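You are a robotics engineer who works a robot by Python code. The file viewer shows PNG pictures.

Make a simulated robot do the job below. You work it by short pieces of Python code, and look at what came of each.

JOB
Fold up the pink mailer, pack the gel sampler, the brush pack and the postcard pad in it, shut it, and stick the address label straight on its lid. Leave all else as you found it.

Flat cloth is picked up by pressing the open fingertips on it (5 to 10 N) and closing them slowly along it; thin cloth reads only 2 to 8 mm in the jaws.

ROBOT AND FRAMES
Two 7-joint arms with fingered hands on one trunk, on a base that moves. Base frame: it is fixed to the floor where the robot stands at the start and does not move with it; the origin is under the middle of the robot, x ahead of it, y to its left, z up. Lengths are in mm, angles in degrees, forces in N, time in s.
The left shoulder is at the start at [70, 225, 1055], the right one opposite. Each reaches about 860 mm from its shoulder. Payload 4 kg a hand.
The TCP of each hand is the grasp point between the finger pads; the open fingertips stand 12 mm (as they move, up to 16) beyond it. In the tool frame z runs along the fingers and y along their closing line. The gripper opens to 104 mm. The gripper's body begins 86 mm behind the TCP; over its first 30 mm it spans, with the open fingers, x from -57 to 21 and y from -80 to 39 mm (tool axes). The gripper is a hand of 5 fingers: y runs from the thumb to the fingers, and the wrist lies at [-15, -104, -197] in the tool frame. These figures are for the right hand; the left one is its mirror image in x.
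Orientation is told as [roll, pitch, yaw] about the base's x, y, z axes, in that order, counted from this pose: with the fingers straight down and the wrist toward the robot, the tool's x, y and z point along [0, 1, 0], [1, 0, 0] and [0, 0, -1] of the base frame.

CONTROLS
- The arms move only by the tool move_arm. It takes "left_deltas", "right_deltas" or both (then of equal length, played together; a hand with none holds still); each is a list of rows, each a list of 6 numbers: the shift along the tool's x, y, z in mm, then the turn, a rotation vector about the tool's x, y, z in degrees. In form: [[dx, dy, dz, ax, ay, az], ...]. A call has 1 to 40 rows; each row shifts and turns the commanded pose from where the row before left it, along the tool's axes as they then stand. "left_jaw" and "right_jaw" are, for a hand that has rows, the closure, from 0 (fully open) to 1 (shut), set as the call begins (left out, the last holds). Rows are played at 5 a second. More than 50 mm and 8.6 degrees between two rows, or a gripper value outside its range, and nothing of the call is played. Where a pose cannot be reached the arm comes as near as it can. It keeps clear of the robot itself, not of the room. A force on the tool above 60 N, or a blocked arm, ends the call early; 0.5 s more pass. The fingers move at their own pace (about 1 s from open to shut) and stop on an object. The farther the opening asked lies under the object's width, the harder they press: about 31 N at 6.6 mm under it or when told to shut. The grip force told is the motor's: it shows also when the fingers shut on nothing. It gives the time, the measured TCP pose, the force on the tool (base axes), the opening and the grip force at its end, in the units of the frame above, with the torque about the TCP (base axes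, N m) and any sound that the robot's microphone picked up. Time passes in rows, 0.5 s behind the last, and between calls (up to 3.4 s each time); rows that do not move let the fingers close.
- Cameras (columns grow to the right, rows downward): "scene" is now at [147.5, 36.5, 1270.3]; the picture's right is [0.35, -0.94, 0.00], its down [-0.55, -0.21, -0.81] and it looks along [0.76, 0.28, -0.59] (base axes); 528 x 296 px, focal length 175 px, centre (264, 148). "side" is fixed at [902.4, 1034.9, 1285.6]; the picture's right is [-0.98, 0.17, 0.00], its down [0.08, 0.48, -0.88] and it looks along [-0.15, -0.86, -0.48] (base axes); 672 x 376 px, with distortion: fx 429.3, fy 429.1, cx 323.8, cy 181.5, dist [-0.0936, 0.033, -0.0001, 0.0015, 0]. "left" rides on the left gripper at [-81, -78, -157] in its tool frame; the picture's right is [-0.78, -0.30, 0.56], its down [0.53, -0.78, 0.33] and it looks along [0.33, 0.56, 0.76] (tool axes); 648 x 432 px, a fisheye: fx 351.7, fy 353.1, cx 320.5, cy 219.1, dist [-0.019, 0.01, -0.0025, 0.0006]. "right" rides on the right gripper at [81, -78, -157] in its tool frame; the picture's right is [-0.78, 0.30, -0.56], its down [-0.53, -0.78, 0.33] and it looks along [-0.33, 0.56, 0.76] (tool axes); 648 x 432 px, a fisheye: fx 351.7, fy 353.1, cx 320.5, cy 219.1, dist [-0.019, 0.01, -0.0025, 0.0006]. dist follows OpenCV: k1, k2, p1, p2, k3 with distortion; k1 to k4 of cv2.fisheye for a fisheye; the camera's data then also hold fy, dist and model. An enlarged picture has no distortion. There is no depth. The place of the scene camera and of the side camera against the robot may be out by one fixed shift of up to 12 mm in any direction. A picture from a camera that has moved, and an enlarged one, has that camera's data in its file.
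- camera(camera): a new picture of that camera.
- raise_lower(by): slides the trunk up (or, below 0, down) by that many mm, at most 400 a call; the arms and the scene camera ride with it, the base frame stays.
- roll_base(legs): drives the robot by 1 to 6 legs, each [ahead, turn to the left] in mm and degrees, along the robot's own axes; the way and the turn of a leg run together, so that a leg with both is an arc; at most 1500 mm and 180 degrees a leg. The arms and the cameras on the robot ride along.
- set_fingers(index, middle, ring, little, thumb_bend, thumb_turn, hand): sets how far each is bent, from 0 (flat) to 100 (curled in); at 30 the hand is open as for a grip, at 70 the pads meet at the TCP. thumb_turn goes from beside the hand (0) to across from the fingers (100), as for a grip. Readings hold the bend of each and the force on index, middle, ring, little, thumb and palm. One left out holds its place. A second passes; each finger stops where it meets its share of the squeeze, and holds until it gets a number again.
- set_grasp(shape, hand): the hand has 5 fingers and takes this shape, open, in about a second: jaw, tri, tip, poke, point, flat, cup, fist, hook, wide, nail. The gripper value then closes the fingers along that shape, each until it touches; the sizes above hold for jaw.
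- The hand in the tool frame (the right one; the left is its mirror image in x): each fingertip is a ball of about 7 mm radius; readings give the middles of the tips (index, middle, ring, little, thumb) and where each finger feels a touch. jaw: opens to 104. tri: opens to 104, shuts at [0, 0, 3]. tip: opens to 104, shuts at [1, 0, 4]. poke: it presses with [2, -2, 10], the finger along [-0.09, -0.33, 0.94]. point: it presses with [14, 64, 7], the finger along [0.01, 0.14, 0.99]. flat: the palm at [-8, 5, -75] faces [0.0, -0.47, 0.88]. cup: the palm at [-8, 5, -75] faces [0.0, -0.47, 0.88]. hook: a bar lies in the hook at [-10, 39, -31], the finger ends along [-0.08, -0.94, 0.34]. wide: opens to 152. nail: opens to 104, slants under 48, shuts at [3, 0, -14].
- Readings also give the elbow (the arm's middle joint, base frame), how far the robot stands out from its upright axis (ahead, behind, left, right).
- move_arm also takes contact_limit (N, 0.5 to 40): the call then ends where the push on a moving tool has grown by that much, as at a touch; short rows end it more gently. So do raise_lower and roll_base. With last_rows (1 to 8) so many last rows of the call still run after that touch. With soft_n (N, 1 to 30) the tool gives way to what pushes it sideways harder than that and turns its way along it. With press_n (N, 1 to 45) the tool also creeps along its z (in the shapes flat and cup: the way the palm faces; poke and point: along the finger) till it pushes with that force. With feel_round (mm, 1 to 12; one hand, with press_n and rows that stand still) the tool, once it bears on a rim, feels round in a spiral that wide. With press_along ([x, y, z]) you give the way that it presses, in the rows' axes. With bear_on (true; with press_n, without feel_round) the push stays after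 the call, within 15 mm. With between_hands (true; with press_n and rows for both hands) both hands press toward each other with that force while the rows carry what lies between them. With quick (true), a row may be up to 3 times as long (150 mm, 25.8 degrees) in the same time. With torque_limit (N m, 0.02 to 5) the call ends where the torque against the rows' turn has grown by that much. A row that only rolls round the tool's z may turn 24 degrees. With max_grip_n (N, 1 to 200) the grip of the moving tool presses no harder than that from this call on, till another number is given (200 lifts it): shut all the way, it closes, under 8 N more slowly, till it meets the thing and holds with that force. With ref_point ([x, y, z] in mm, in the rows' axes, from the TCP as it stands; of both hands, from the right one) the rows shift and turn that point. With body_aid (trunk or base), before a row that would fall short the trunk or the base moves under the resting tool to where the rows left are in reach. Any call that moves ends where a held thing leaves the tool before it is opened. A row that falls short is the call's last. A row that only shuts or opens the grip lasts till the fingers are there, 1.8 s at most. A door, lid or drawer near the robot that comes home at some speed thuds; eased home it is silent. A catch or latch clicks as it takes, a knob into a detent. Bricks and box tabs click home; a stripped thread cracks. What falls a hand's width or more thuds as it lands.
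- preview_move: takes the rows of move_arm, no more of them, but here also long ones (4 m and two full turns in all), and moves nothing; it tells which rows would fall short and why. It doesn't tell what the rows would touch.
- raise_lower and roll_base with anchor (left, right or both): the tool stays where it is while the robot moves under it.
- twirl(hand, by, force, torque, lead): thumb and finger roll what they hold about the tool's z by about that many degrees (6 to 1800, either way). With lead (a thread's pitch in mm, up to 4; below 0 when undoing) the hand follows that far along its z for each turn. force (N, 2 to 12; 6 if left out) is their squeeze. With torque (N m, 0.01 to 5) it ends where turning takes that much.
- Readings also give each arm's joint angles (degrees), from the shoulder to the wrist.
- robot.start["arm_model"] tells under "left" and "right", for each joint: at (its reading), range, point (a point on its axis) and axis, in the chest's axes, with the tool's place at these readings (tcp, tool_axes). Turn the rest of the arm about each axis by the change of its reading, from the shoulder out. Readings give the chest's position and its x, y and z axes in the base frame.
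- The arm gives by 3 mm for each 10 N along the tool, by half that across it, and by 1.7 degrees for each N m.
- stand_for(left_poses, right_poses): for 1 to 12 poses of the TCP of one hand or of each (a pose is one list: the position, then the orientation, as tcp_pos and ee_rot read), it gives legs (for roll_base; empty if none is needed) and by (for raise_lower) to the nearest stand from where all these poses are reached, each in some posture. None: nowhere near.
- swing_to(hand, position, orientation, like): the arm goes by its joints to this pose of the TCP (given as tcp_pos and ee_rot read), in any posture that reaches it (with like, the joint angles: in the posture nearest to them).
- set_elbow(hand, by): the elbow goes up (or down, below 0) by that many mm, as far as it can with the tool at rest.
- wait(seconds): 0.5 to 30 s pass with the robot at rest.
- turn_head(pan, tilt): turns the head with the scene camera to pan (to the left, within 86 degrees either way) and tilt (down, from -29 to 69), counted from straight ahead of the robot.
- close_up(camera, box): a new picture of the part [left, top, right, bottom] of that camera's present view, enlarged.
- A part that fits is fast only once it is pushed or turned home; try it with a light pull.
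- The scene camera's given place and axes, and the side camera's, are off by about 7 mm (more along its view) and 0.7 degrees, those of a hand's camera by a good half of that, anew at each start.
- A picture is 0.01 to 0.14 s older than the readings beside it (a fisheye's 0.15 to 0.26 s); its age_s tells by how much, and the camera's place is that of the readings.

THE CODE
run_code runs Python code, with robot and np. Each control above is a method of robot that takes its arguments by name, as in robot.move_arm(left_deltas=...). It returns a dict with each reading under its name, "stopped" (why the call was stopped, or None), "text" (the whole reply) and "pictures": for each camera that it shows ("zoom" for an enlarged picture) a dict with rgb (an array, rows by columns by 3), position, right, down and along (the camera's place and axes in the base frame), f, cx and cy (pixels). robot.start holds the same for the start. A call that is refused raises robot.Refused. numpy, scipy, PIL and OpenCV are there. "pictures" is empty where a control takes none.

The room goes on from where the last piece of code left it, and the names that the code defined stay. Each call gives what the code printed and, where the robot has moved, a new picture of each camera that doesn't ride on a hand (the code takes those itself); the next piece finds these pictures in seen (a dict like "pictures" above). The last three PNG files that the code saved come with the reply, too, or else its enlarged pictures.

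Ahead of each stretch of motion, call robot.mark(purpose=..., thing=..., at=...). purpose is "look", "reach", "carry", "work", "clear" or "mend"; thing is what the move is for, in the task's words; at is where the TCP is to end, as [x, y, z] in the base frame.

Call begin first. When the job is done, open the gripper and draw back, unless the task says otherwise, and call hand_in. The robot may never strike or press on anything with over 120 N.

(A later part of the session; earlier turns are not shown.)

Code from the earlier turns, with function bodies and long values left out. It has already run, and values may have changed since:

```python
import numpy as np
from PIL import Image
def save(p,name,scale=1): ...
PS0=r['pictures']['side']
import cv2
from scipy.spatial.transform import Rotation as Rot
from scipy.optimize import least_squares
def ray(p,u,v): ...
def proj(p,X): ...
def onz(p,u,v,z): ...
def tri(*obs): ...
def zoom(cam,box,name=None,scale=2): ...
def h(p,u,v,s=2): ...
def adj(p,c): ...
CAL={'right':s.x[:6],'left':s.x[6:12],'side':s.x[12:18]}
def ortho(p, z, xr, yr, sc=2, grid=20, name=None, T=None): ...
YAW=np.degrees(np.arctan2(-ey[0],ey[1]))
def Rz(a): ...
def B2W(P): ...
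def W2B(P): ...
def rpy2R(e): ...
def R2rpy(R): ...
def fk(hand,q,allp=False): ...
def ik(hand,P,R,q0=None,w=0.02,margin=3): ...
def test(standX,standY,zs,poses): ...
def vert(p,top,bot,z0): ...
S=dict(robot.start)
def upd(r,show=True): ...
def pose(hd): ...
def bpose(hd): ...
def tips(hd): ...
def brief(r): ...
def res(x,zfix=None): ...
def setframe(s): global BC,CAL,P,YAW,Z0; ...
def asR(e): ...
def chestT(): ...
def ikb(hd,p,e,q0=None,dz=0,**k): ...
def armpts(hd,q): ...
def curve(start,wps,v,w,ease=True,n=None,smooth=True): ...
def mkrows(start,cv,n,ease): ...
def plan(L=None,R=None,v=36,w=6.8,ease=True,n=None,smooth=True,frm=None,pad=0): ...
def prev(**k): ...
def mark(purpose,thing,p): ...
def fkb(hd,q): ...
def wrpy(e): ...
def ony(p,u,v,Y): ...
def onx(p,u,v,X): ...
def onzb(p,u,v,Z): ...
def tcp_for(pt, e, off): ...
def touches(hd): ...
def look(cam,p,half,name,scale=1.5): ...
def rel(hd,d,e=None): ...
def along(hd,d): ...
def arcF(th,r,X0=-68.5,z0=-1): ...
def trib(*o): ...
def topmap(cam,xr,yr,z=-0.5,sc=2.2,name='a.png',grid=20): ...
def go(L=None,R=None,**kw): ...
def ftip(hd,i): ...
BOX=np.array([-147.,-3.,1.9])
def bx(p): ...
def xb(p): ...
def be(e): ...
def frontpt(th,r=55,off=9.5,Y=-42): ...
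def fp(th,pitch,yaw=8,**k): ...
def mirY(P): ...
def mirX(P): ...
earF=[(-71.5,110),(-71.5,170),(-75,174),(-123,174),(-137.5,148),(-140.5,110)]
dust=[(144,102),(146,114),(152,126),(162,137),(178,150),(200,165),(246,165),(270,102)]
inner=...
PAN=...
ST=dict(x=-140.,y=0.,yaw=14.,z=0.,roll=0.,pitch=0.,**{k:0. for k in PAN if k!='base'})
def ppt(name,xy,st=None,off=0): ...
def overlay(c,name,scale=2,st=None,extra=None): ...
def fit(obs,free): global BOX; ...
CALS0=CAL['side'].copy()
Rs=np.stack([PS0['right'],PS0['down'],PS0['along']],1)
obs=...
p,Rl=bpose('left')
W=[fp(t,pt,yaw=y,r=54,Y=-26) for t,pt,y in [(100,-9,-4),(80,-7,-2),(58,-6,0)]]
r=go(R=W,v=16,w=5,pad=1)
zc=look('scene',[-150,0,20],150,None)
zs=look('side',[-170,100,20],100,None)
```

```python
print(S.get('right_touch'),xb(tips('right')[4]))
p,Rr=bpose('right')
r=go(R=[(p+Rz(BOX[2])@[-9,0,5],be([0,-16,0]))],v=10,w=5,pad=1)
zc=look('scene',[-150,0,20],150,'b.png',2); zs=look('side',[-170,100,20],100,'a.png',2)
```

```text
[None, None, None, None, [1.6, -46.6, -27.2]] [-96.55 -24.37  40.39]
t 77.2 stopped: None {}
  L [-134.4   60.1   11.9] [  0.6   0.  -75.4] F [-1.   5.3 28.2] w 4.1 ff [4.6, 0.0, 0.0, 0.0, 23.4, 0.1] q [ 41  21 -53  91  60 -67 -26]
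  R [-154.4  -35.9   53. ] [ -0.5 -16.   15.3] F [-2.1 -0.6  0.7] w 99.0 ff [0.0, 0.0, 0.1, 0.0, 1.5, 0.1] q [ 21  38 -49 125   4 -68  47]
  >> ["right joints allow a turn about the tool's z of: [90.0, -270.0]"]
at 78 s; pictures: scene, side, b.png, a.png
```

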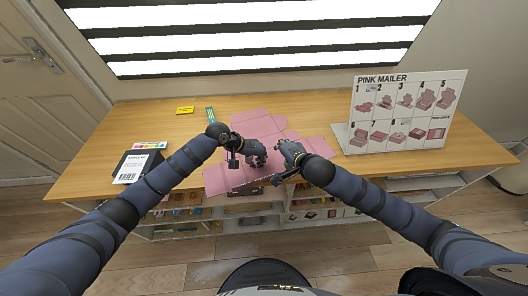

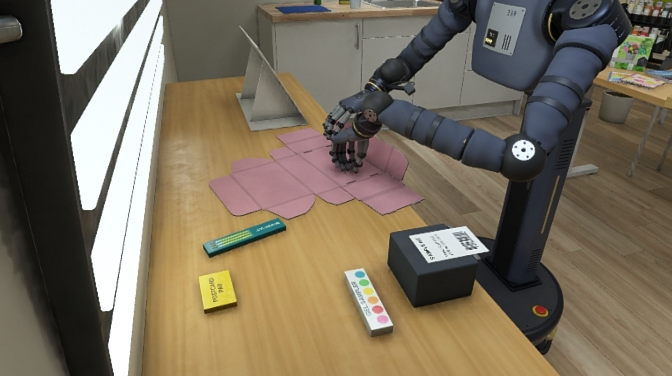

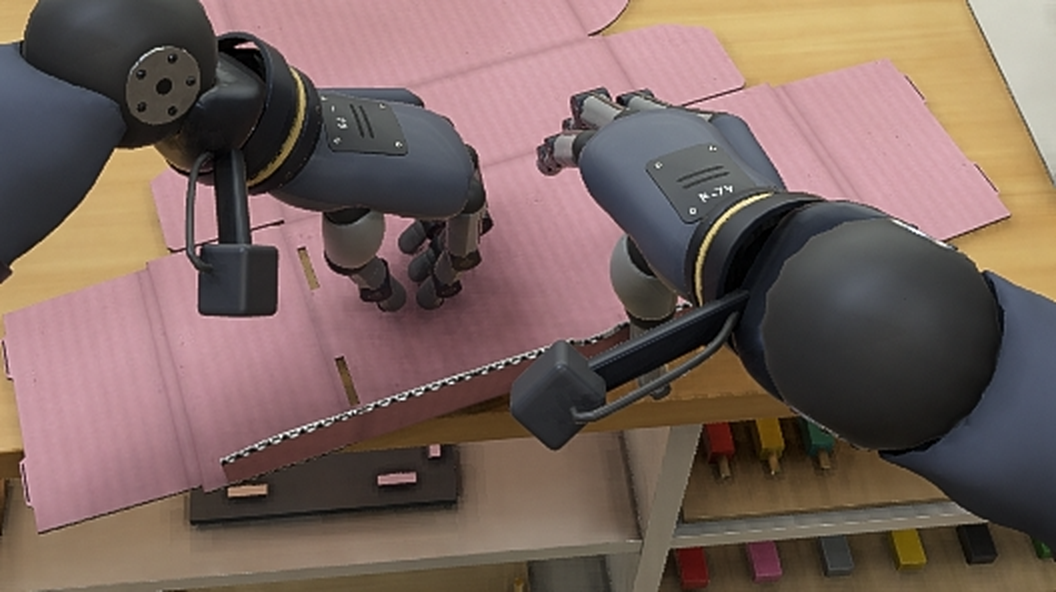

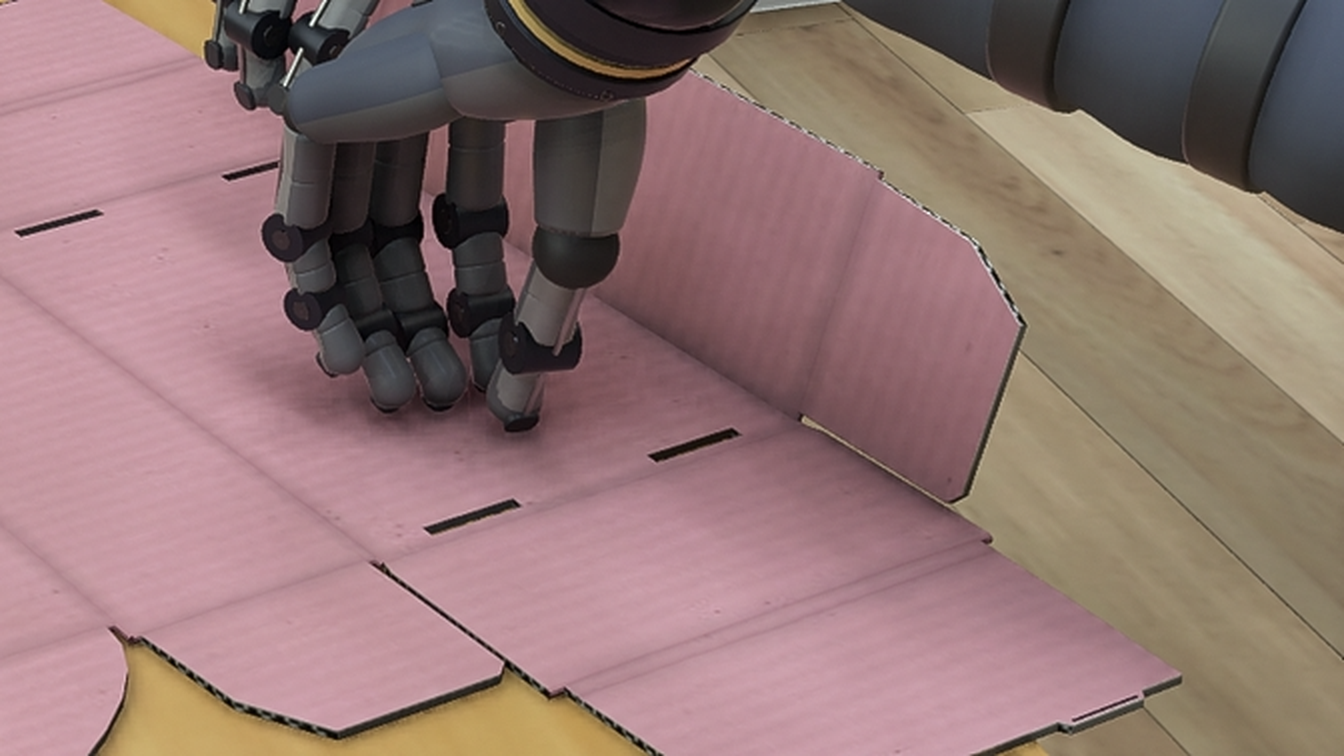

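```python
print(S.get('right_touch'),xb(tips('right')[4]))
W=[fp(t,pt,yaw=y,r=rr,Y=-26) for t,pt,y,rr in [(45,-32,0,58),(32,-44,0,58)]]
r=go(R=W,v=12,w=5,pad=2)
print(S.get('right_touch'),xb(tips('right')[4]),r.get('right_mean force'))
zc=look('scene',[-150,0,20],150,'b.png',2); zs=look('side',[-170,100,20],100,'a.png',2)
```

```text
[None, None, None, None, [1.8, -41.1, -27.3]] [-108.94  -26.5    35.25]
t 80.4 stopped: None {}
  L [-134.    59.9   11.9] [  0.5  -0.1 -75.4] F [-0.5  4.8 28.2] w 4.2 ff [8.8, 0.0, 0.0, 0.1, 19.2, 0.0] q [ 41  21 -53  91  60 -67 -26]
  R [-185.3  -43.9   64. ] [  0.1 -43.8  15. ] F [-1.1  0.5 -0.3] w 96.9 ff [0.0, 0.0, 0.0, 0.1, 0.0, 0.0] q [ -6  39 -42 127 -45 -40  71]
  >> ["right joints allow a turn about the tool's z of: [80.0, -110.0]"]
[None, None, None, None, [1.8, -41.1, -27.3]] [-125.08  -25.94   22.11] [-0.15, -0.66, 0.25]
at 81 s; pictures: scene, side, b.png, a.png
```

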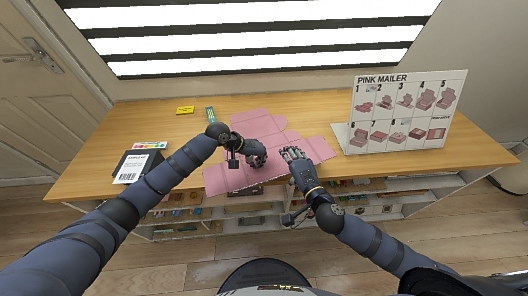

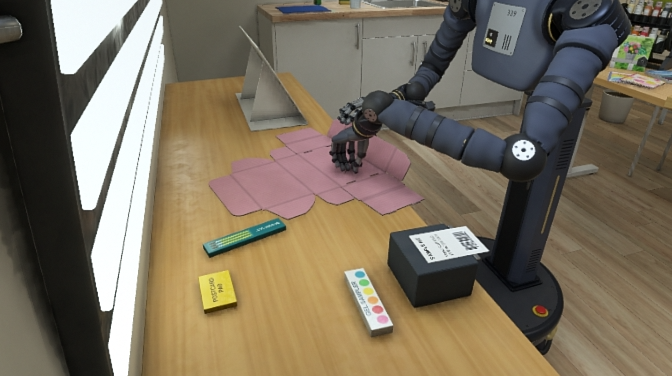

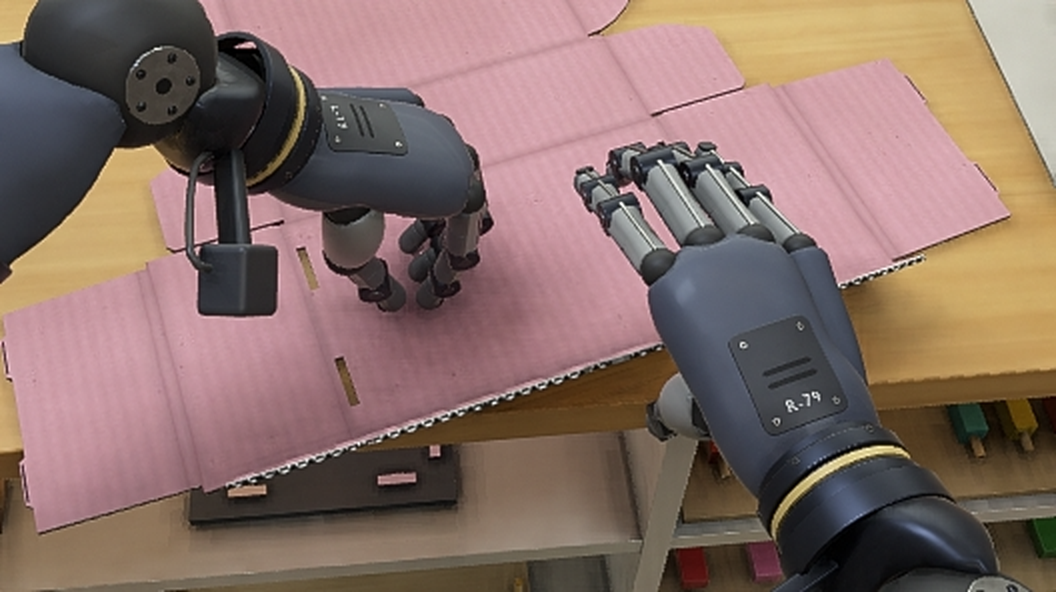

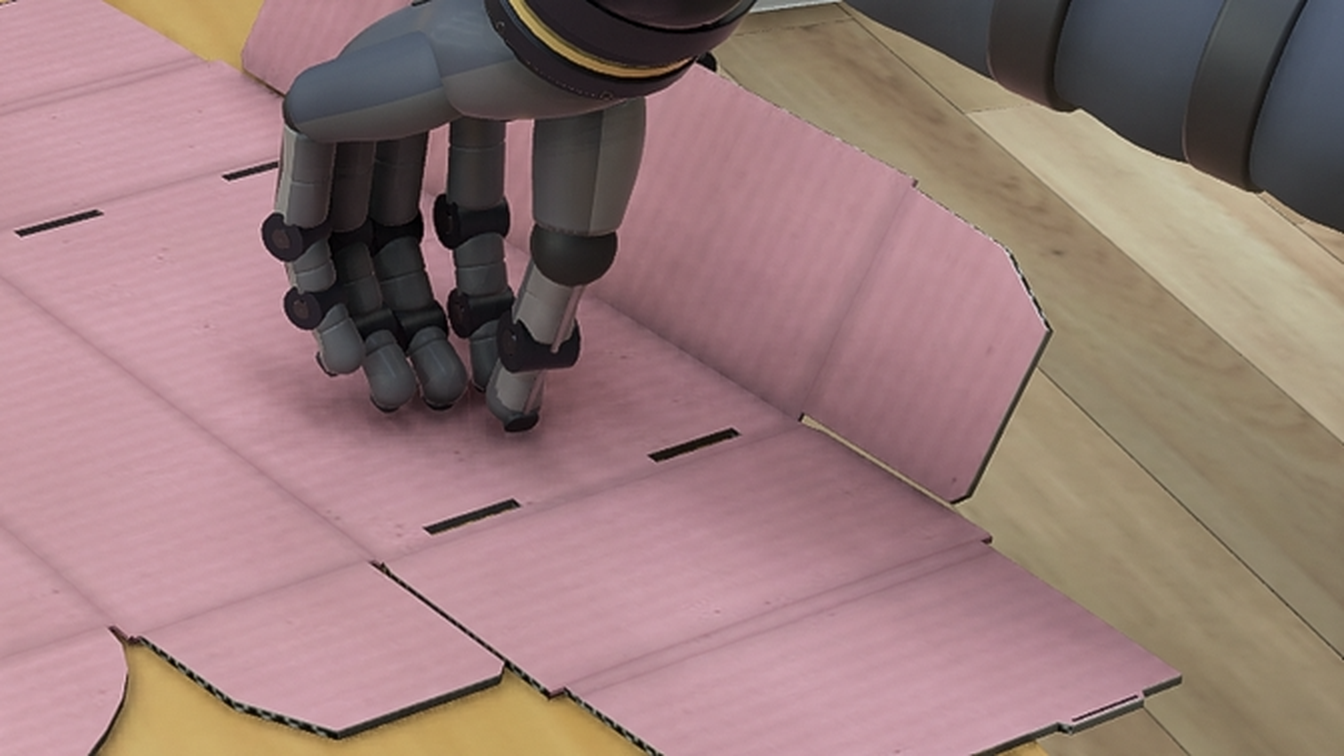

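```python
obs=[('base',(-70.5,110.5),h(zs,803,416)),('base',(70.5,110.5),h(zs,374,562)),('iL',(-62.5,262.5),h(zs,1181,677)),('oL',(-70,186),h(zs,991,538)),('eFL',(-123,174),h(zs,1046,329)),('F',(-142,110),h(zs,913,182)),
('iL',(-62.5,262.5),h(zc,38,530)),('iL',(62.5,262.5),h(zc,4,315)),('iR',(62.5,-262.5),h(zc,889,59)),('iR',(-62.5,-262.5),h(zc,1011,216))]
fit(obs,['x','y','yaw','F','eFL'])
_upd=upd
def upd(r,show=True):
    for k in('left_touch','right_touch'): S.pop(k,None)
    return _upd(r,show)
print(xb(tips('left')))
```

```text
{'x': -114.1, 'y': 3.8, 'yaw': 15.2, 'F': 59.7, 'eFL': 0.2} res [0.9 1.8 1.7 1.4 1.  1.1 2.1 1.6 1.3 1.1]
Traceback (most recent call last):
  File "code50", line 8, in <module>
    print(xb(tips('left')))
          ~~^^^^^^^^^^^^^^
  File "code42", line 3, in xb
    def xb(p): return Rz(-BOX[2])@(np.array(p,float)-[BOX[0],BOX[1],0])
                      ~~~~~~~~~~~^^~~~~~~~~~~~~~~~~~~~~~~~~~~~~~~~~~~~~
ValueError: matmul: Input operand 1 has a mismatch in its core dimension 0, with gufunc signature (n?,k),(k,m?)->(n?,m?) (size 5 is different from 3)
at 81 s; pictures: none, as the robot has not moved
```

```python
def bx(p): return np.array(p,float)@Rz(BOX[2]).T+[BOX[0],BOX[1],0]
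def xb(p): return (np.array(p,float)-[BOX[0],BOX[1],0])@Rz(BOX[2])
r=upd(robot.wait(seconds=3))
print(xb(tips('left')))
zs=look('side',[-170,100,20],100,None); overlay(zs,'a.png')
```

```text
t 86.3 stopped: None {}
  L [-134.3   58.1   10.9] [  0.5  -0.3 -75.5] F [ 0.1  3.2 27.6] w 5.9 ff [10.0, 0.1, 0.1, 0.0, 17.6, 0.0] q [ 41  20 -53  91  60 -67 -26]
  R [-185.4  -44.    64.1] [  0.1 -43.8  15. ] F [ 0.6 -0.5 -0.1] w 96.9 ff [0.0, 0.1, 0.0, 0.2, 0.0, 0.0] q [ -6  39 -42 127 -45 -40  71]
[[-11.24  49.45   6.91]
 [  5.85  48.35   7.66]
 [ 21.12  47.98  10.6 ]
 [ 36.29  46.27  22.74]
 [ -3.82  68.56   7.67]]
at 87 s; pictures: scene, side, a.png
```

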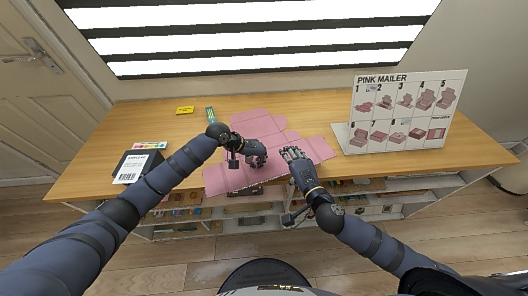

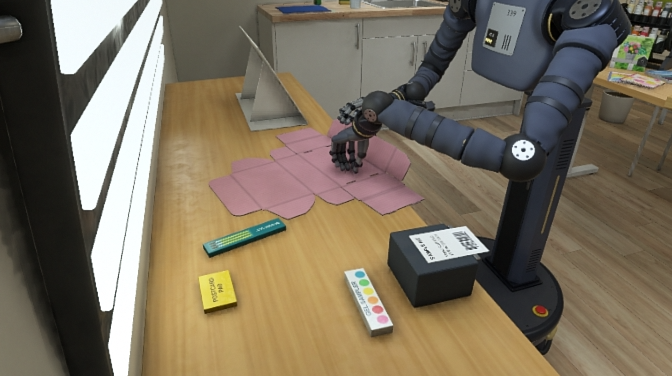

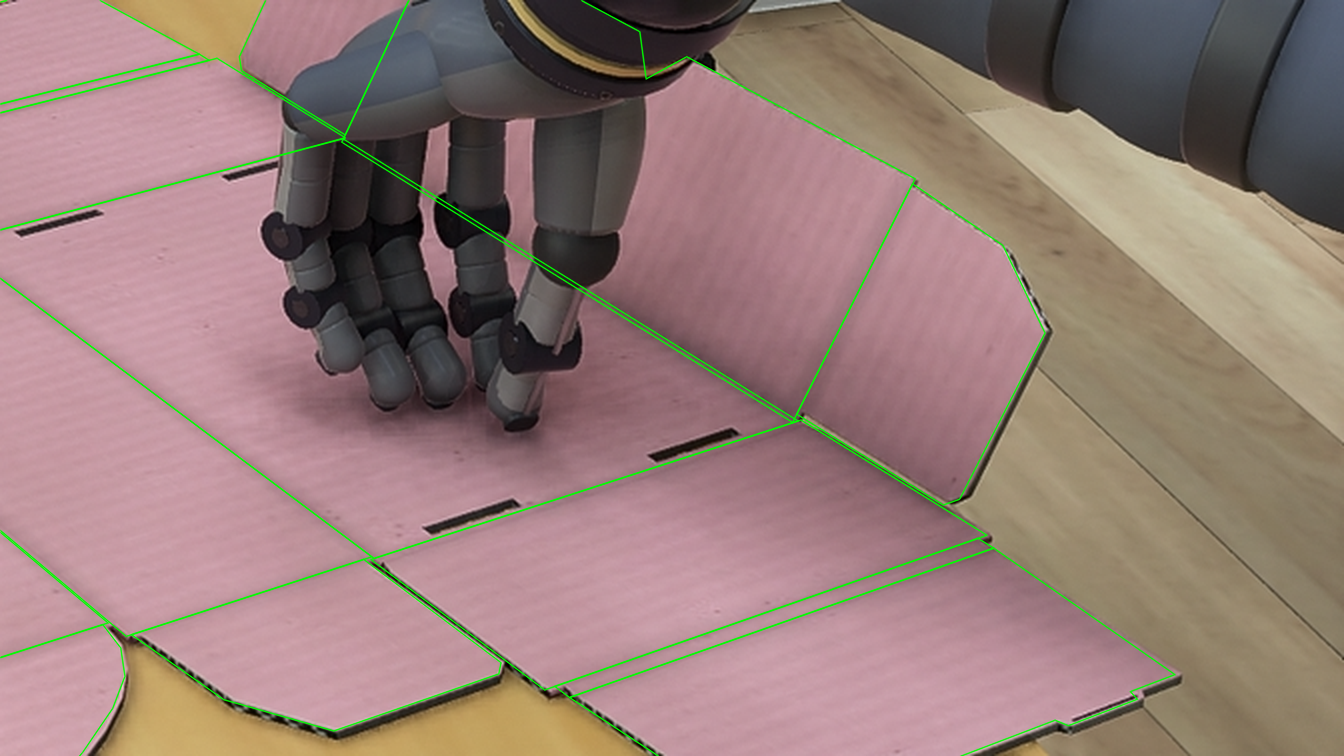

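```python
def hold(hd,n=28,pad=4,d=0):
    p,Rr=bpose(hd); k={'L' if hd=='left' else 'R':[(p+[0,0,-d],Rr)]}
    return go(n=1,pad=pad,press_n=n,bear_on=True,press_along=along(hd,[0,0,-1]),**k)
p,Rl=bpose('left'); eL=be([0,0,-88])
mark('reach','pink mailer base',bx([36,48,12]))
# the commanded pose lies about 8 mm under the measured one while it bears
r=go(L=[(p+[2,0,16],Rl),(bx([30,50,29]),eL),(bx([36,48,24]),eL)],v=16)
print(xb(bpose('left')[0]))
```

```text
t 88.1 stopped: None {}
  L [-92.8  61.   11.4] [ -0.7   0.3 -72.6] F [-2.9  0.4  6.2] w 3.8 ff [1.6, 0.0, 0.0, 0.1, 5.4, 0.0] q [ 44  18 -52  82  62 -67 -29]
  R [-183.7  -42.9   62.5] [  0.1 -43.6  15. ] F [0.5 0.6 0.6] w 96.9 ff [0.0, 0.0, 0.0, 0.0, 0.0, 0.0] q [ -6  39 -42 127 -45 -40  71]
  >> ["left joints allow a turn about the tool's z of: [80.0, -120.0]"]
[35.61 49.6  11.42]
at 88 s; pictures: scene, side
```

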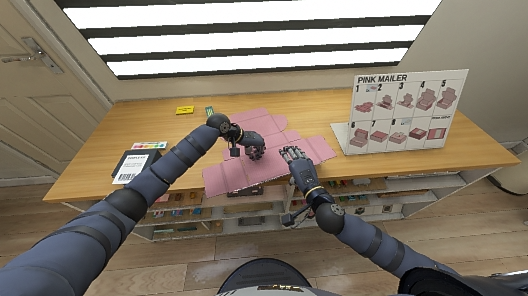

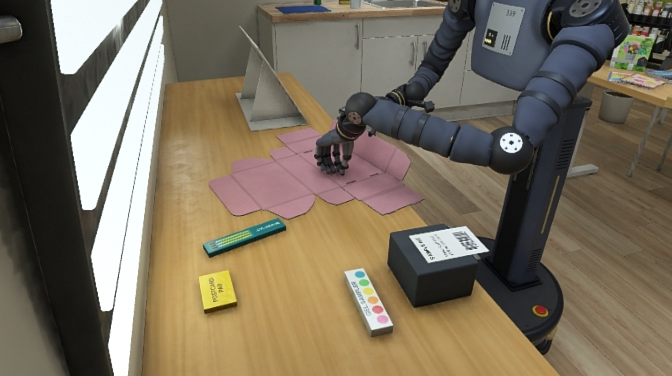

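```python
r=hold('left',28,pad=3)
W=[fp(t,pt,yaw=y,r=rr,Y=-26) for t,pt,y,rr in [(55,-34,0,56),(80,-22,-2,55),(105,-14,-4,55),(130,-12,-4,56),(150,-12,-4,57)]]
mark('work','pink mailer front wall',W[-1][0])
r=go(R=W,v=16,w=5,pad=2)
print(r.get('right_mean force'),r.get('right_touch'),xb(tips('right')[4]),r.get('left_still pressing with'))
zs=look('side',[-150,100,20],100,None); ST['F']=150; overlay(zs,'a.png')
```

```text
t 91.5 stopped: None {}
  L [-89.7  61.7  11.9] [ -0.2   0.1 -72.7] F [-1.3  3.8 27.9] w 3.5 ff [2.5, 0.0, 0.0, 0.0, 25.5, 0.0] q [ 45  17 -52  81  61 -67 -30]
  R [-184.7  -43.    63.6] [  0.1 -43.7  15. ] F [-0.3 -0.2  0.7] w 96.9 ff [0.0, 0.0, 0.0, 0.1, 0.1, 0.1] q [ -6  39 -42 127 -45 -40  71]
  >> ["left joints allow a turn about the tool's z of: [80.0, -120.0]"]
t 94.3 stopped: None {}
  L [-89.   59.5  12.2] [  0.2  -0.1 -72.5] F [ 4.4  2.7 26.5] w 2.3 ff [8.6, 0.1, 0.0, 0.0, 18.0, 0.0] q [ 44  17 -52  81  61 -66 -30]
  R [-77.3 -17.3  53. ] [  0.2 -11.3  11.3] F [-6.8 -1.8  6.7] w 101.2 ff [0.0, 0.0, 0.0, 0.0, 9.1, 0.0] q [ 32  27 -48 108  11 -71  43]
  >> ["right joints allow a turn about the tool's z of: [90.0, -220.0]"]
[-6.19, -2.63, 5.26] [None, None, None, None, [-0.4, -61.9, 3.9]] [-33.29 -25.84  40.14] 28
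at 94 s; pictures: scene, side, a.png
```

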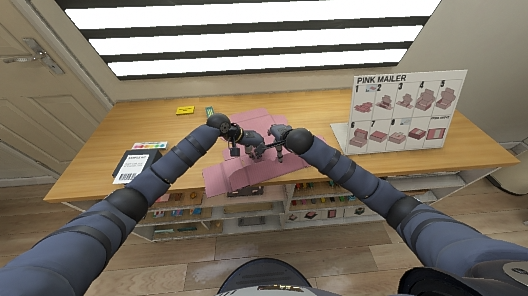

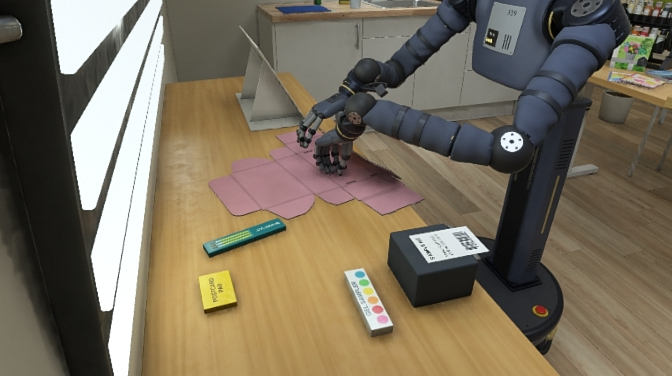

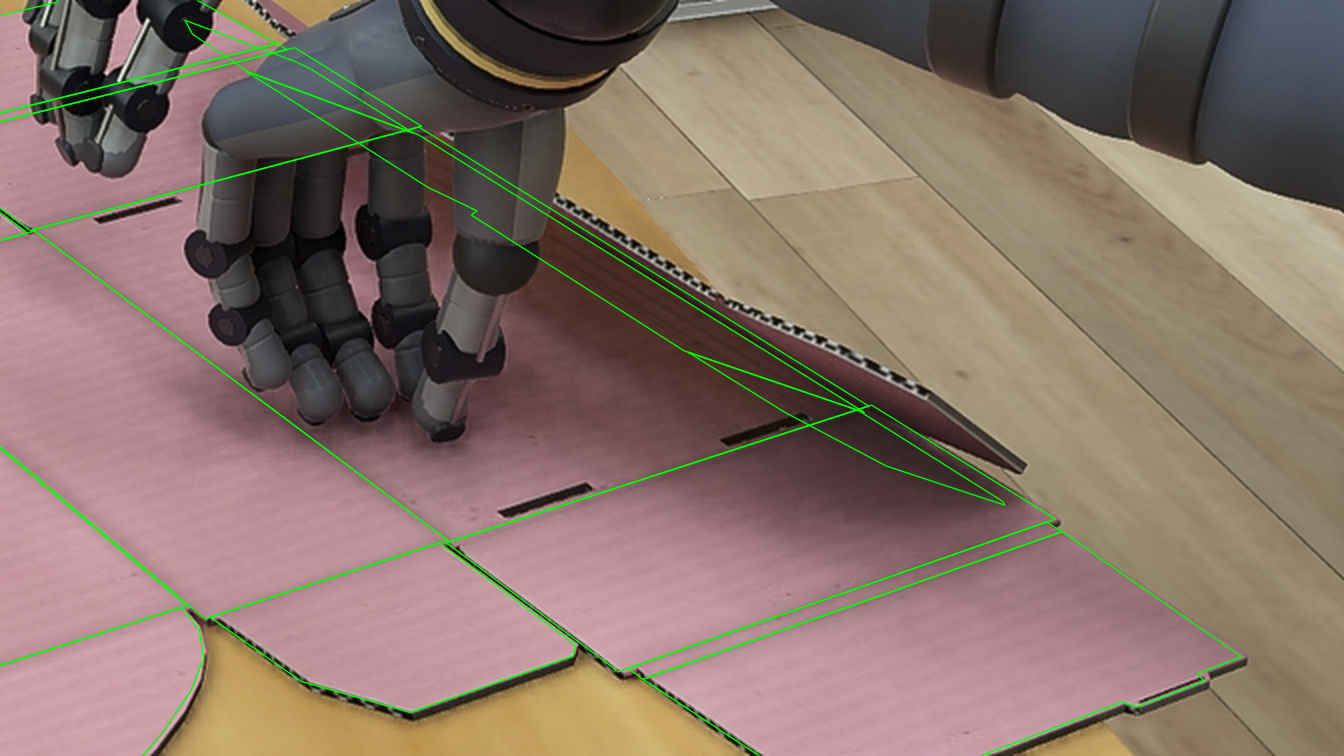

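```python
obs=[('F',(-142,110),h(zs,716,301)),('eFL',(-123,174),h(zs,925,398)),('eFL',(-75,174),h(zs,1020,472))]
fit(obs,['F','eFL'])
zc=look('scene',[-150,0,20],150,None); overlay(zc,'b.png')
W=[fp(t,pt,yaw=y,r=rr,Y=-26) for t,pt,y,rr in [(125,-12,-4,56),(95,-16,-2,56),(58,-24,0,58)]]
mark('clear','pink mailer front wall',W[-1][0])
r=go(R=W,v=18,w=5,pad=1)
print(r.get('right_touch'))
zs=look('side',[-150,100,20],100,'a.png',2)
```

```text
{'F': 137.9, 'eFL': -7.2} res [1.  0.3 0.9]
t 96.1 stopped: None {}
  L [-90.6  62.2  11.3] [ -0.    0.1 -72.5] F [ 1.9  5.  27. ] w 6.9 ff [0.2, 0.1, 0.1, 0.0, 27.0, 0.1] q [ 45  17 -52  81  61 -67 -30]
  R [-157.8  -35.2   66.9] [  0.  -25.1  15.1] F [1.  0.5 0.7] w 95.4 ff [0.1, 0.0, 0.0, 0.0, 0.0, 0.0] q [ 15  39 -48 128  -7 -61  52]
  >> ["right joints allow a turn about the tool's z of: [90.0, -300.0]"]
None
at 96 s; pictures: scene, side, b.png, a.png
```

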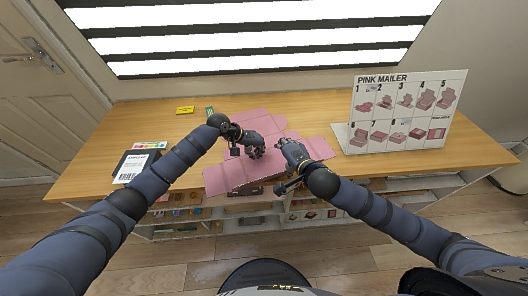

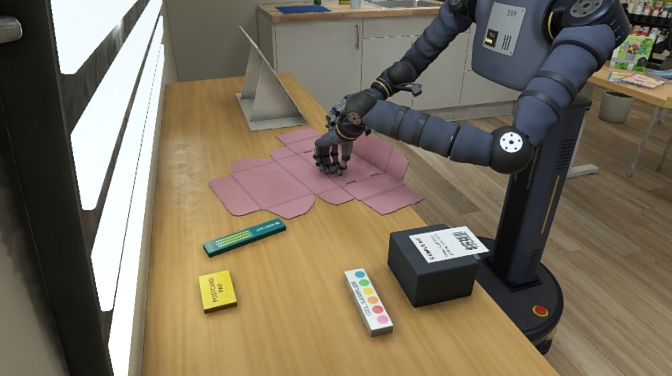

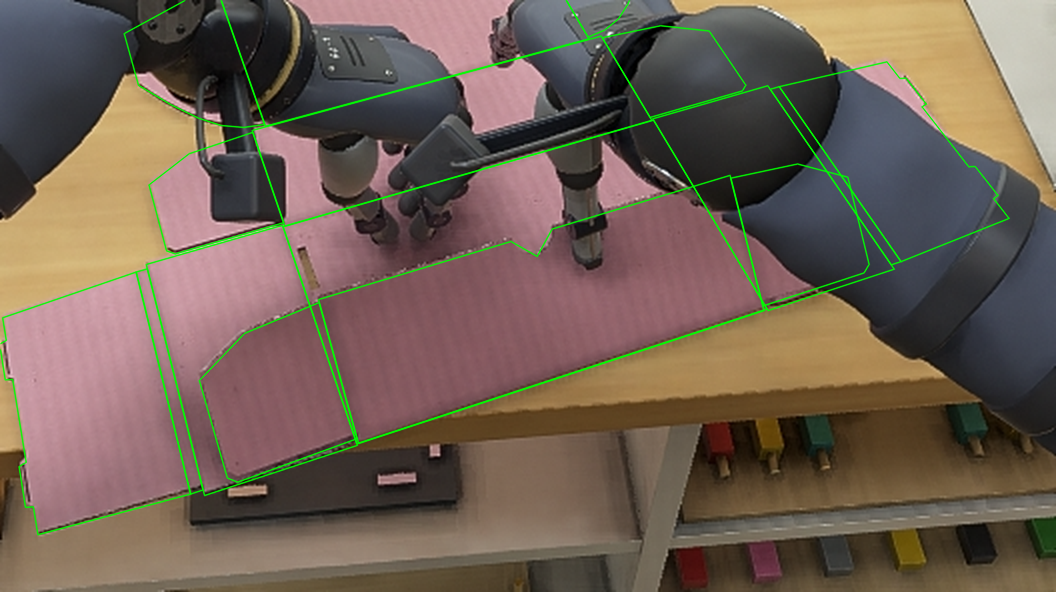

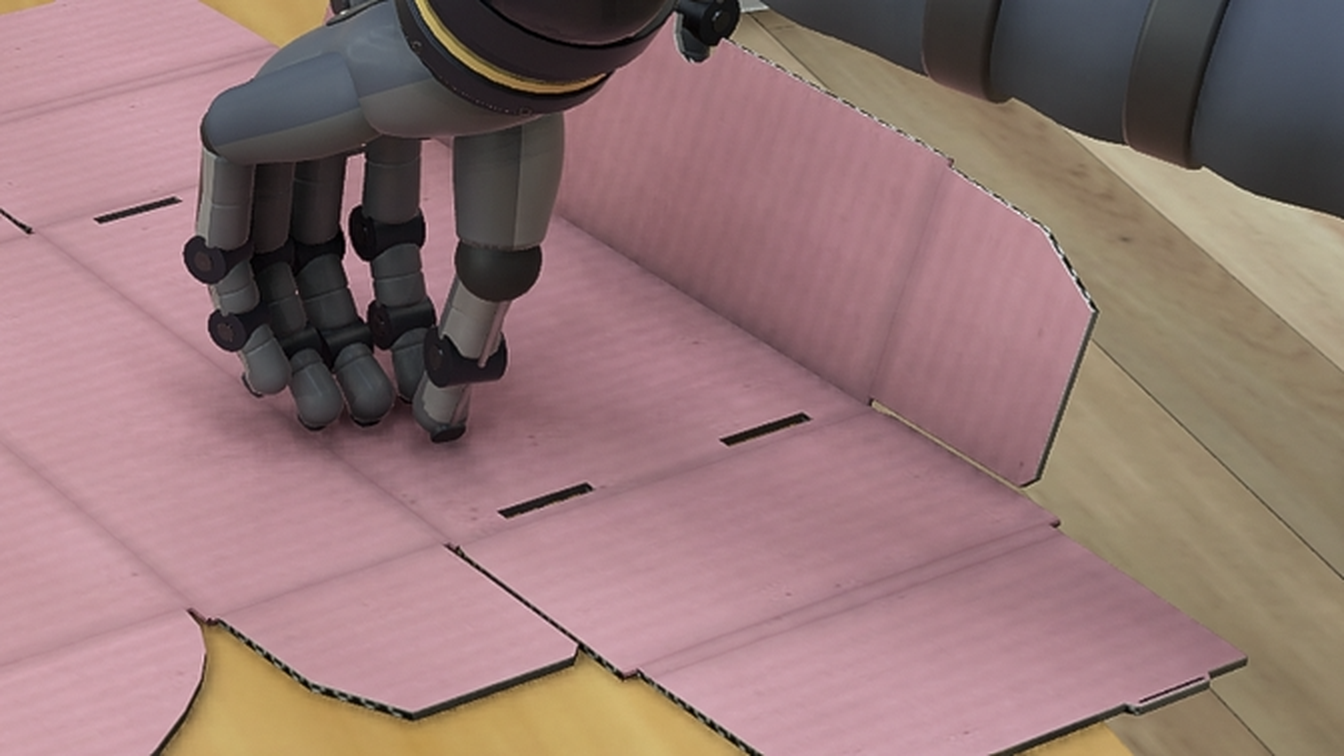

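```python
obs=[('F',(-142,110),h(zs,949,160)),('eFL',(-123,174),h(zs,1093,311)),('eFL',(-75,174),h(zs,1034,483))]
fit(obs,['F','eFL'])
```

```text
{'F': 70.9, 'eFL': -2.6} res [0.6 0.8 0.4]
at 96 s; pictures: none, as the robot has not moved
```

```python
ep=be([0,-19,0]); pp=bx([-69-47*np.cos(np.radians(71)),-20,-1.7+47*np.sin(np.radians(71))])
mark('reach','pink mailer front wall',pp)
r=go(R=[(pp,ep)],v=14,right_jaw=0.45)
r=robot.move_arm(right_deltas=[[0]*6]*3,right_jaw=1.0,max_grip_n=15); upd(r)
print(r.get('right_touch'),S['right_grasp_force'],xb(tips('right')))
zs=look('side',[-150,60,20],130,None); overlay(zs,'a.png')
```

```text
t 97.7 stopped: None {}
  L [-90.5  61.8  11.8] [  0.1   0.2 -72.5] F [ 1.8  4.2 29.3] w 3.3 ff [0.8, 0.0, 0.0, 0.0, 28.5, 0.1] q [ 45  17 -52  81  61 -67 -30]
  R [-191.   -37.6   42.9] [ -0.3 -18.9  15.1] F [0.7 0.2 0.1] w 56.2 ff [0.1, 0.0, 0.0, 0.0, 0.0, 0.0] q [ 13  40 -49 130  -5 -65  51]
  >> ["right joints allow a turn about the tool's z of: [90.0, -300.0]"]
t 100.8 stopped: None {}
  L [-90.2  61.2  11.5] [ -0.    0.1 -72.5] F [ 1.7  4.7 29.3] w 3.4 ff [1.1, 0.1, 0.1, 0.1, 28.2, 0.1] q [ 45  17 -52  81  61 -67 -30]
  R [-190.8  -37.3   42.9] [ -0.3 -19.   15.4] F [ 0.3 -0.8 -0.2] w 0.0 ff [4.2, 4.4, 3.7, 1.1, 13.9, 0.0] q [ 13  40 -49 130  -5 -65  50]
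[[4.2, -2.0, 3.3], [-12.3, -1.9, 4.4], [-27.6, -2.1, 0.7], [-43.3, -2.9, -12.1], [-0.3, -4.9, 2.9]] 14.6 [[-81.28 -13.61  41.66]
 [-80.62 -31.31  40.26]
 [-82.6  -47.51  42.5 ]
 [-86.68 -62.55  55.13]
 [-93.08 -19.85  37.62]]
at 101 s; pictures: scene, side, a.png
```

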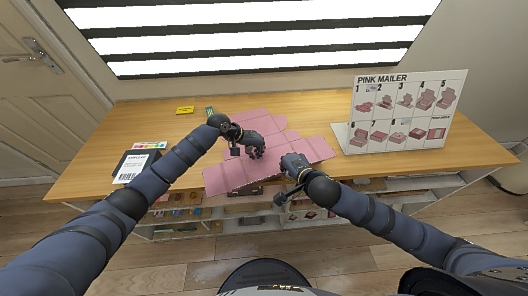

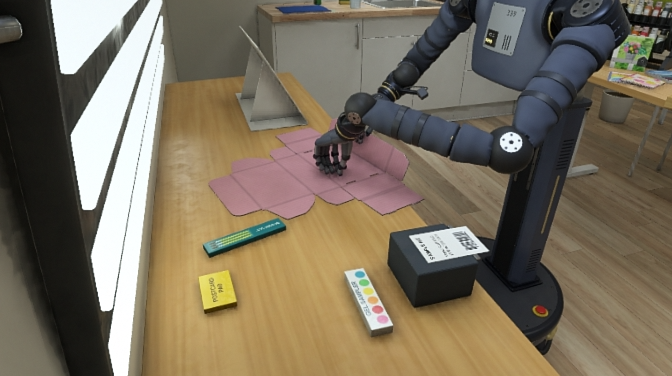

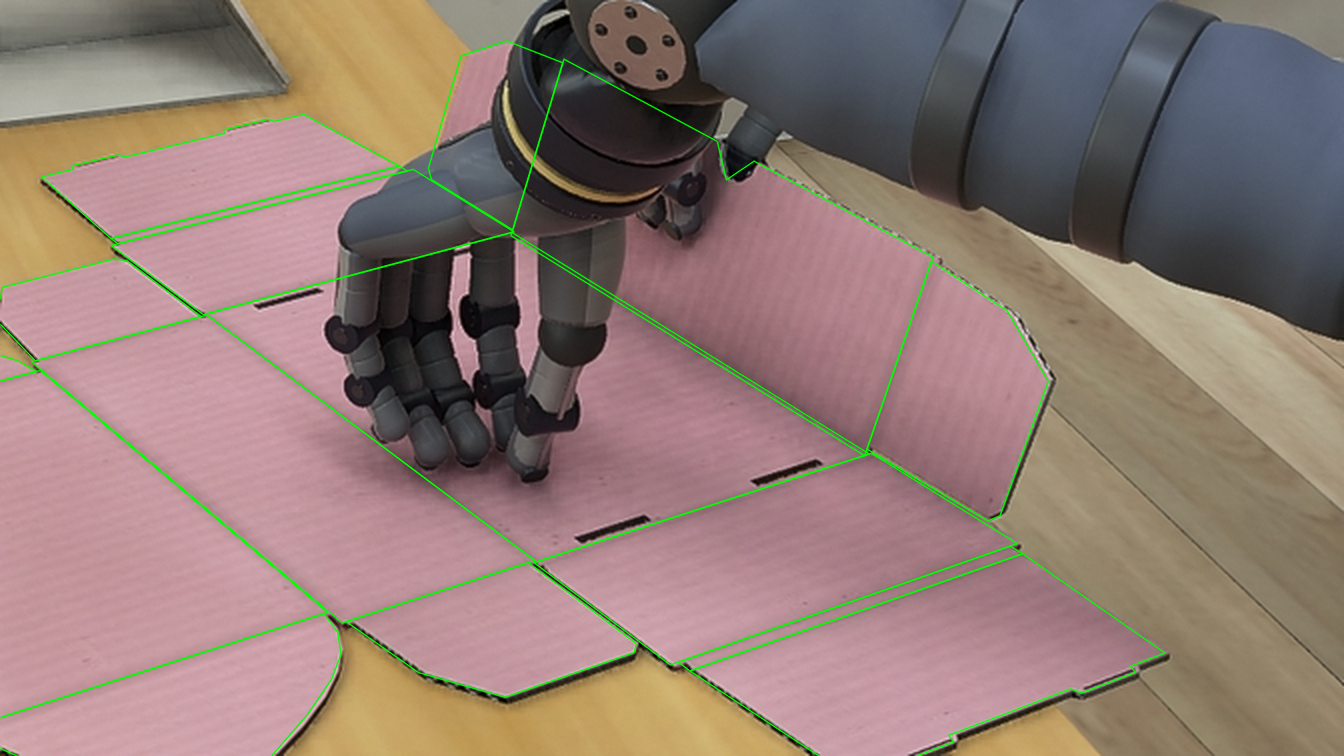

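```python
def cmd(hd):  # commanded pose, which lies deeper than the measured one while the hand bears
    p,Rr=bpose(hd); f=S[hd+'_contact_force'][2]
    return (p-[0,0,0.5*f if f>3 else 0],Rr)
p,Rl=bpose('left')
mark('reach','pink mailer lid',[-20,332,40])
r=go(L=[(p+[0,2,25],Rl),(p+[15,90,60],[0,-3,-70]),([-20,332,45],[0,-8,-65])],frm={'left':cmd('left')})
upd(robot.set_grasp(shape='flat',hand='left'),False); print(S['left_fingertips'],S['left_bend']); print(tips('left'))
```

```text
t 103.3 stopped: None {}
  L [-21.3 334.7  41.5] [ -0.4  -7.8 -65. ] F [-0.1  1.1 -0.8] w 4.5 ff [0.0, 0.0, 0.1, 0.0, 0.1, 0.1] q [ 43  38 -32  67  87 -72 -62]
  R [-188.   -37.7   42.2] [ -0.3 -18.9  15.3] F [ 0.7 -0.1  0.2] w 0.0 ff [5.8, 5.2, 4.1, 0.0, 14.4, 0.0] q [ 13  40 -49 130  -5 -65  51]
  >> ["left joints allow a turn about the tool's z of: [50.0, -220.0]"]
[[-11.9, 94.5, -22.4], [11.3, 103.3, -15.8], [32.2, 91.7, -17.6], [55.8, 68.2, -28.8], [-45.5, 53.8, -46.8]] [2.0, 2.0, 6.0, 13.0, 32.0, 11.0]
[[  6.2  247.41  76.62]
 [ 31.27 248.54  71.17]
 [ 45.22 268.03  71.33]
 [ 56.11 300.5   79.2 ]
 [-42.66 272.68  95.46]]
at 104 s; pictures: scene, side
```

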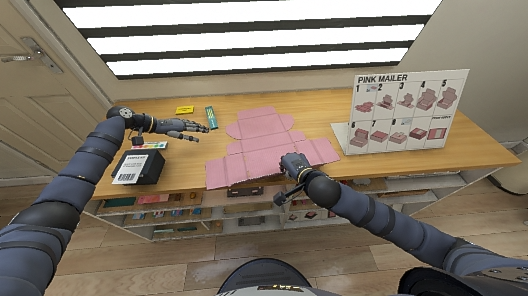

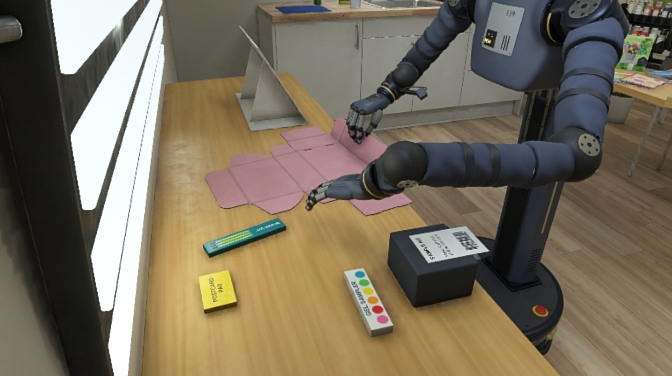

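```python
upd(robot.set_fingers(hand='left',thumb_turn=100,thumb_bend=95),False); print(S['left_fingertips'],S['left_bend'])
zs=look('side',[-40,100,20],170,'a.png',2); zc=look('scene',[-60,20,20],200,'b.png',2)
```

```text
[[-11.6, 97.2, -23.4], [10.6, 105.6, -20.2], [32.1, 97.2, -23.0], [55.1, 75.1, -36.0], [-53.3, 39.6, -38.9]] [0.0, 0.0, 0.0, 2.0, 89.0, 23.0]
at 105 s; pictures: scene, side, a.png, b.png
```

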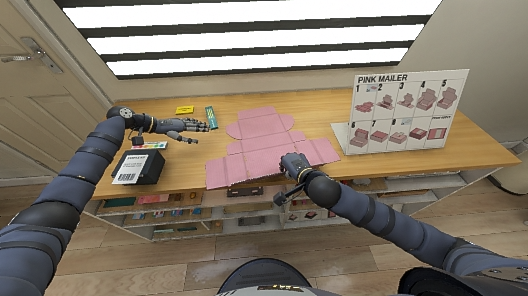

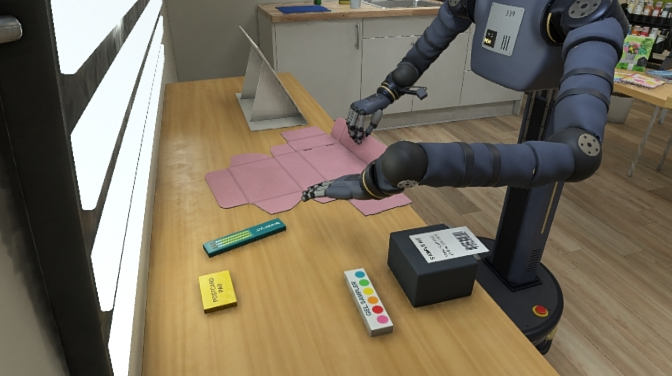

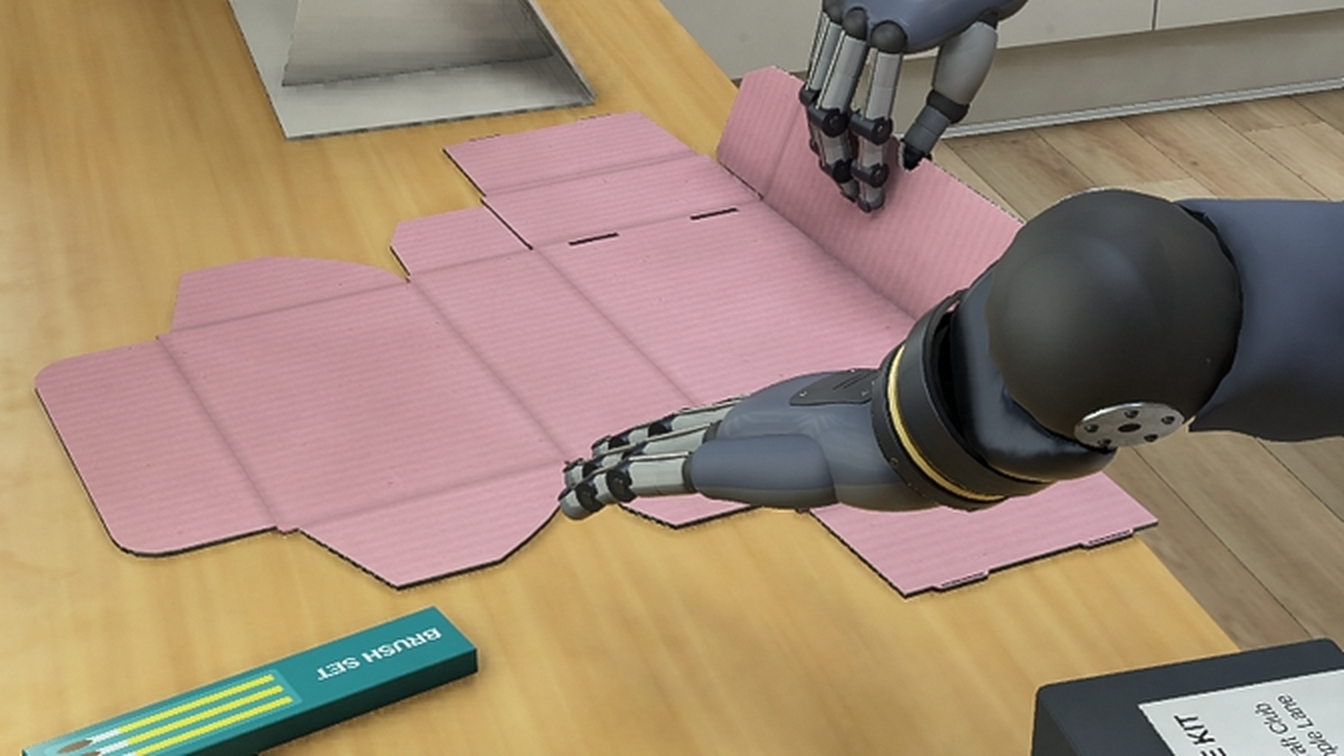

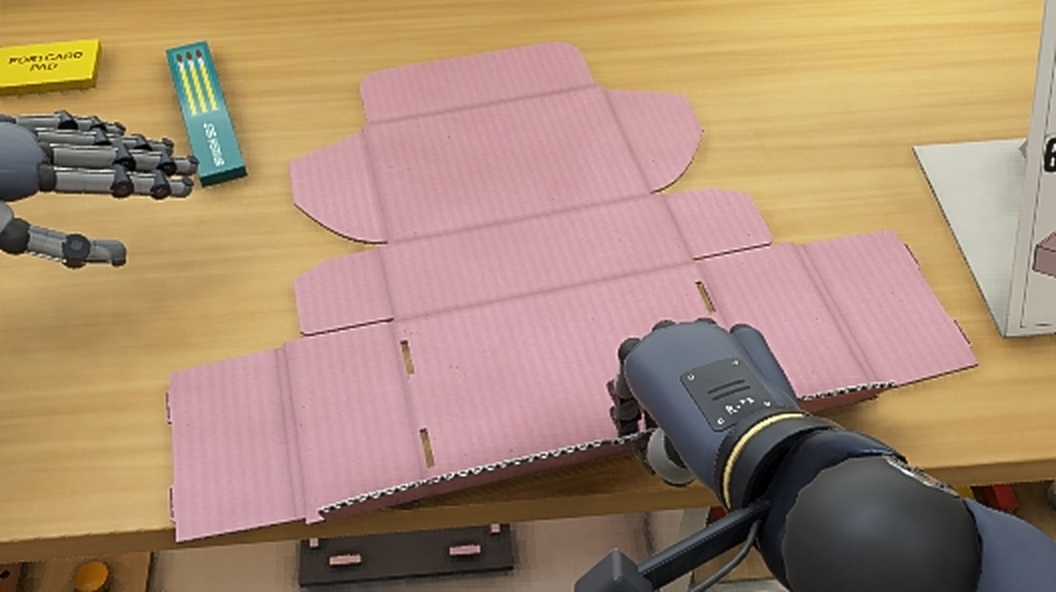

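```python
obs=[('iL',(-62.5,262.5),h(zs,1157,523)),('iL',(62.5,262.5),h(zs,905,594)),('dL',(246,165),h(zs,398,586)),('iR',(62.5,-262.5),h(zs,443,149)),('base',(70.5,-110.5),h(zs,532,248)),
('iL',(-62.5,262.5),h(zc,177,540)),('iL',(62.5,262.5),h(zc,171,374)),('iR',(62.5,-262.5),h(zc,893,230)),('iR',(-62.5,-262.5),h(zc,976,365)),('dL',(246,165),h(zc,291,160)),('base',(70.5,110.5),h(zc,394,319))]
fit(obs,['x','y','yaw'])
p,Rr=bpose('right'); pin_p=xb(p); pin_R=Rz(-BOX[2])@Rr; print(pin_p,R2rpy(pin_R))
BOX=np.array([-126.,2.,11.])
up=(bx(pin_p+[6,0,88]),Rz(BOX[2])@Rot.from_euler('y',2,degrees=True).as_matrix()@pin_R)
mark('work','pink mailer',up[0])
r=go(R=[up],v=16,pad=1)
print(S['left_fingertips'],S['left_bend'])
zs=look('side',[-20,100,20],170,'a.png',2); zl=look('left',[40,130,20],130,'b.png')
```

```text
{'x': -106.4, 'y': -4.6, 'yaw': 9.1} res [2.1 1.8 2.  1.5 1.2 1.5 1.  1.2 1.6 3.4 1.5]
[-85.95 -19.79  42.12] [ -0.3  -18.9    6.23]
t 107.8 stopped: None {}
  L [-21.5 334.4  41.5] [ -0.2  -7.7 -64.9] F [-0.1  0.2 -0.9] w 54.3 ff [0.0, 0.1, 0.0, 0.0, 0.1, 0.0] q [ 43  38 -32  67  87 -71 -61]
  R [-201.6  -33.6  130.5] [  0.2 -16.6  16.7] F [ 1.2 -0.6 -0.8] w 0.0 ff [7.7, 4.1, 1.5, 0.0, 13.1, 0.0] q [ 23  38 -44 141  10 -83  46]
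  >> ["right joints allow a turn about the tool's z of: [60.0, -300.0]"]
[[-11.6, 97.2, -23.4], [10.6, 105.6, -20.2], [32.1, 97.2, -23.0], [55.1, 75.1, -36.0], [-39.1, 33.6, -35.1]] [0.0, 0.0, 0.0, 2.0, 100.0, 30.0]
at 108 s; pictures: scene, side, a.png, b.png
```

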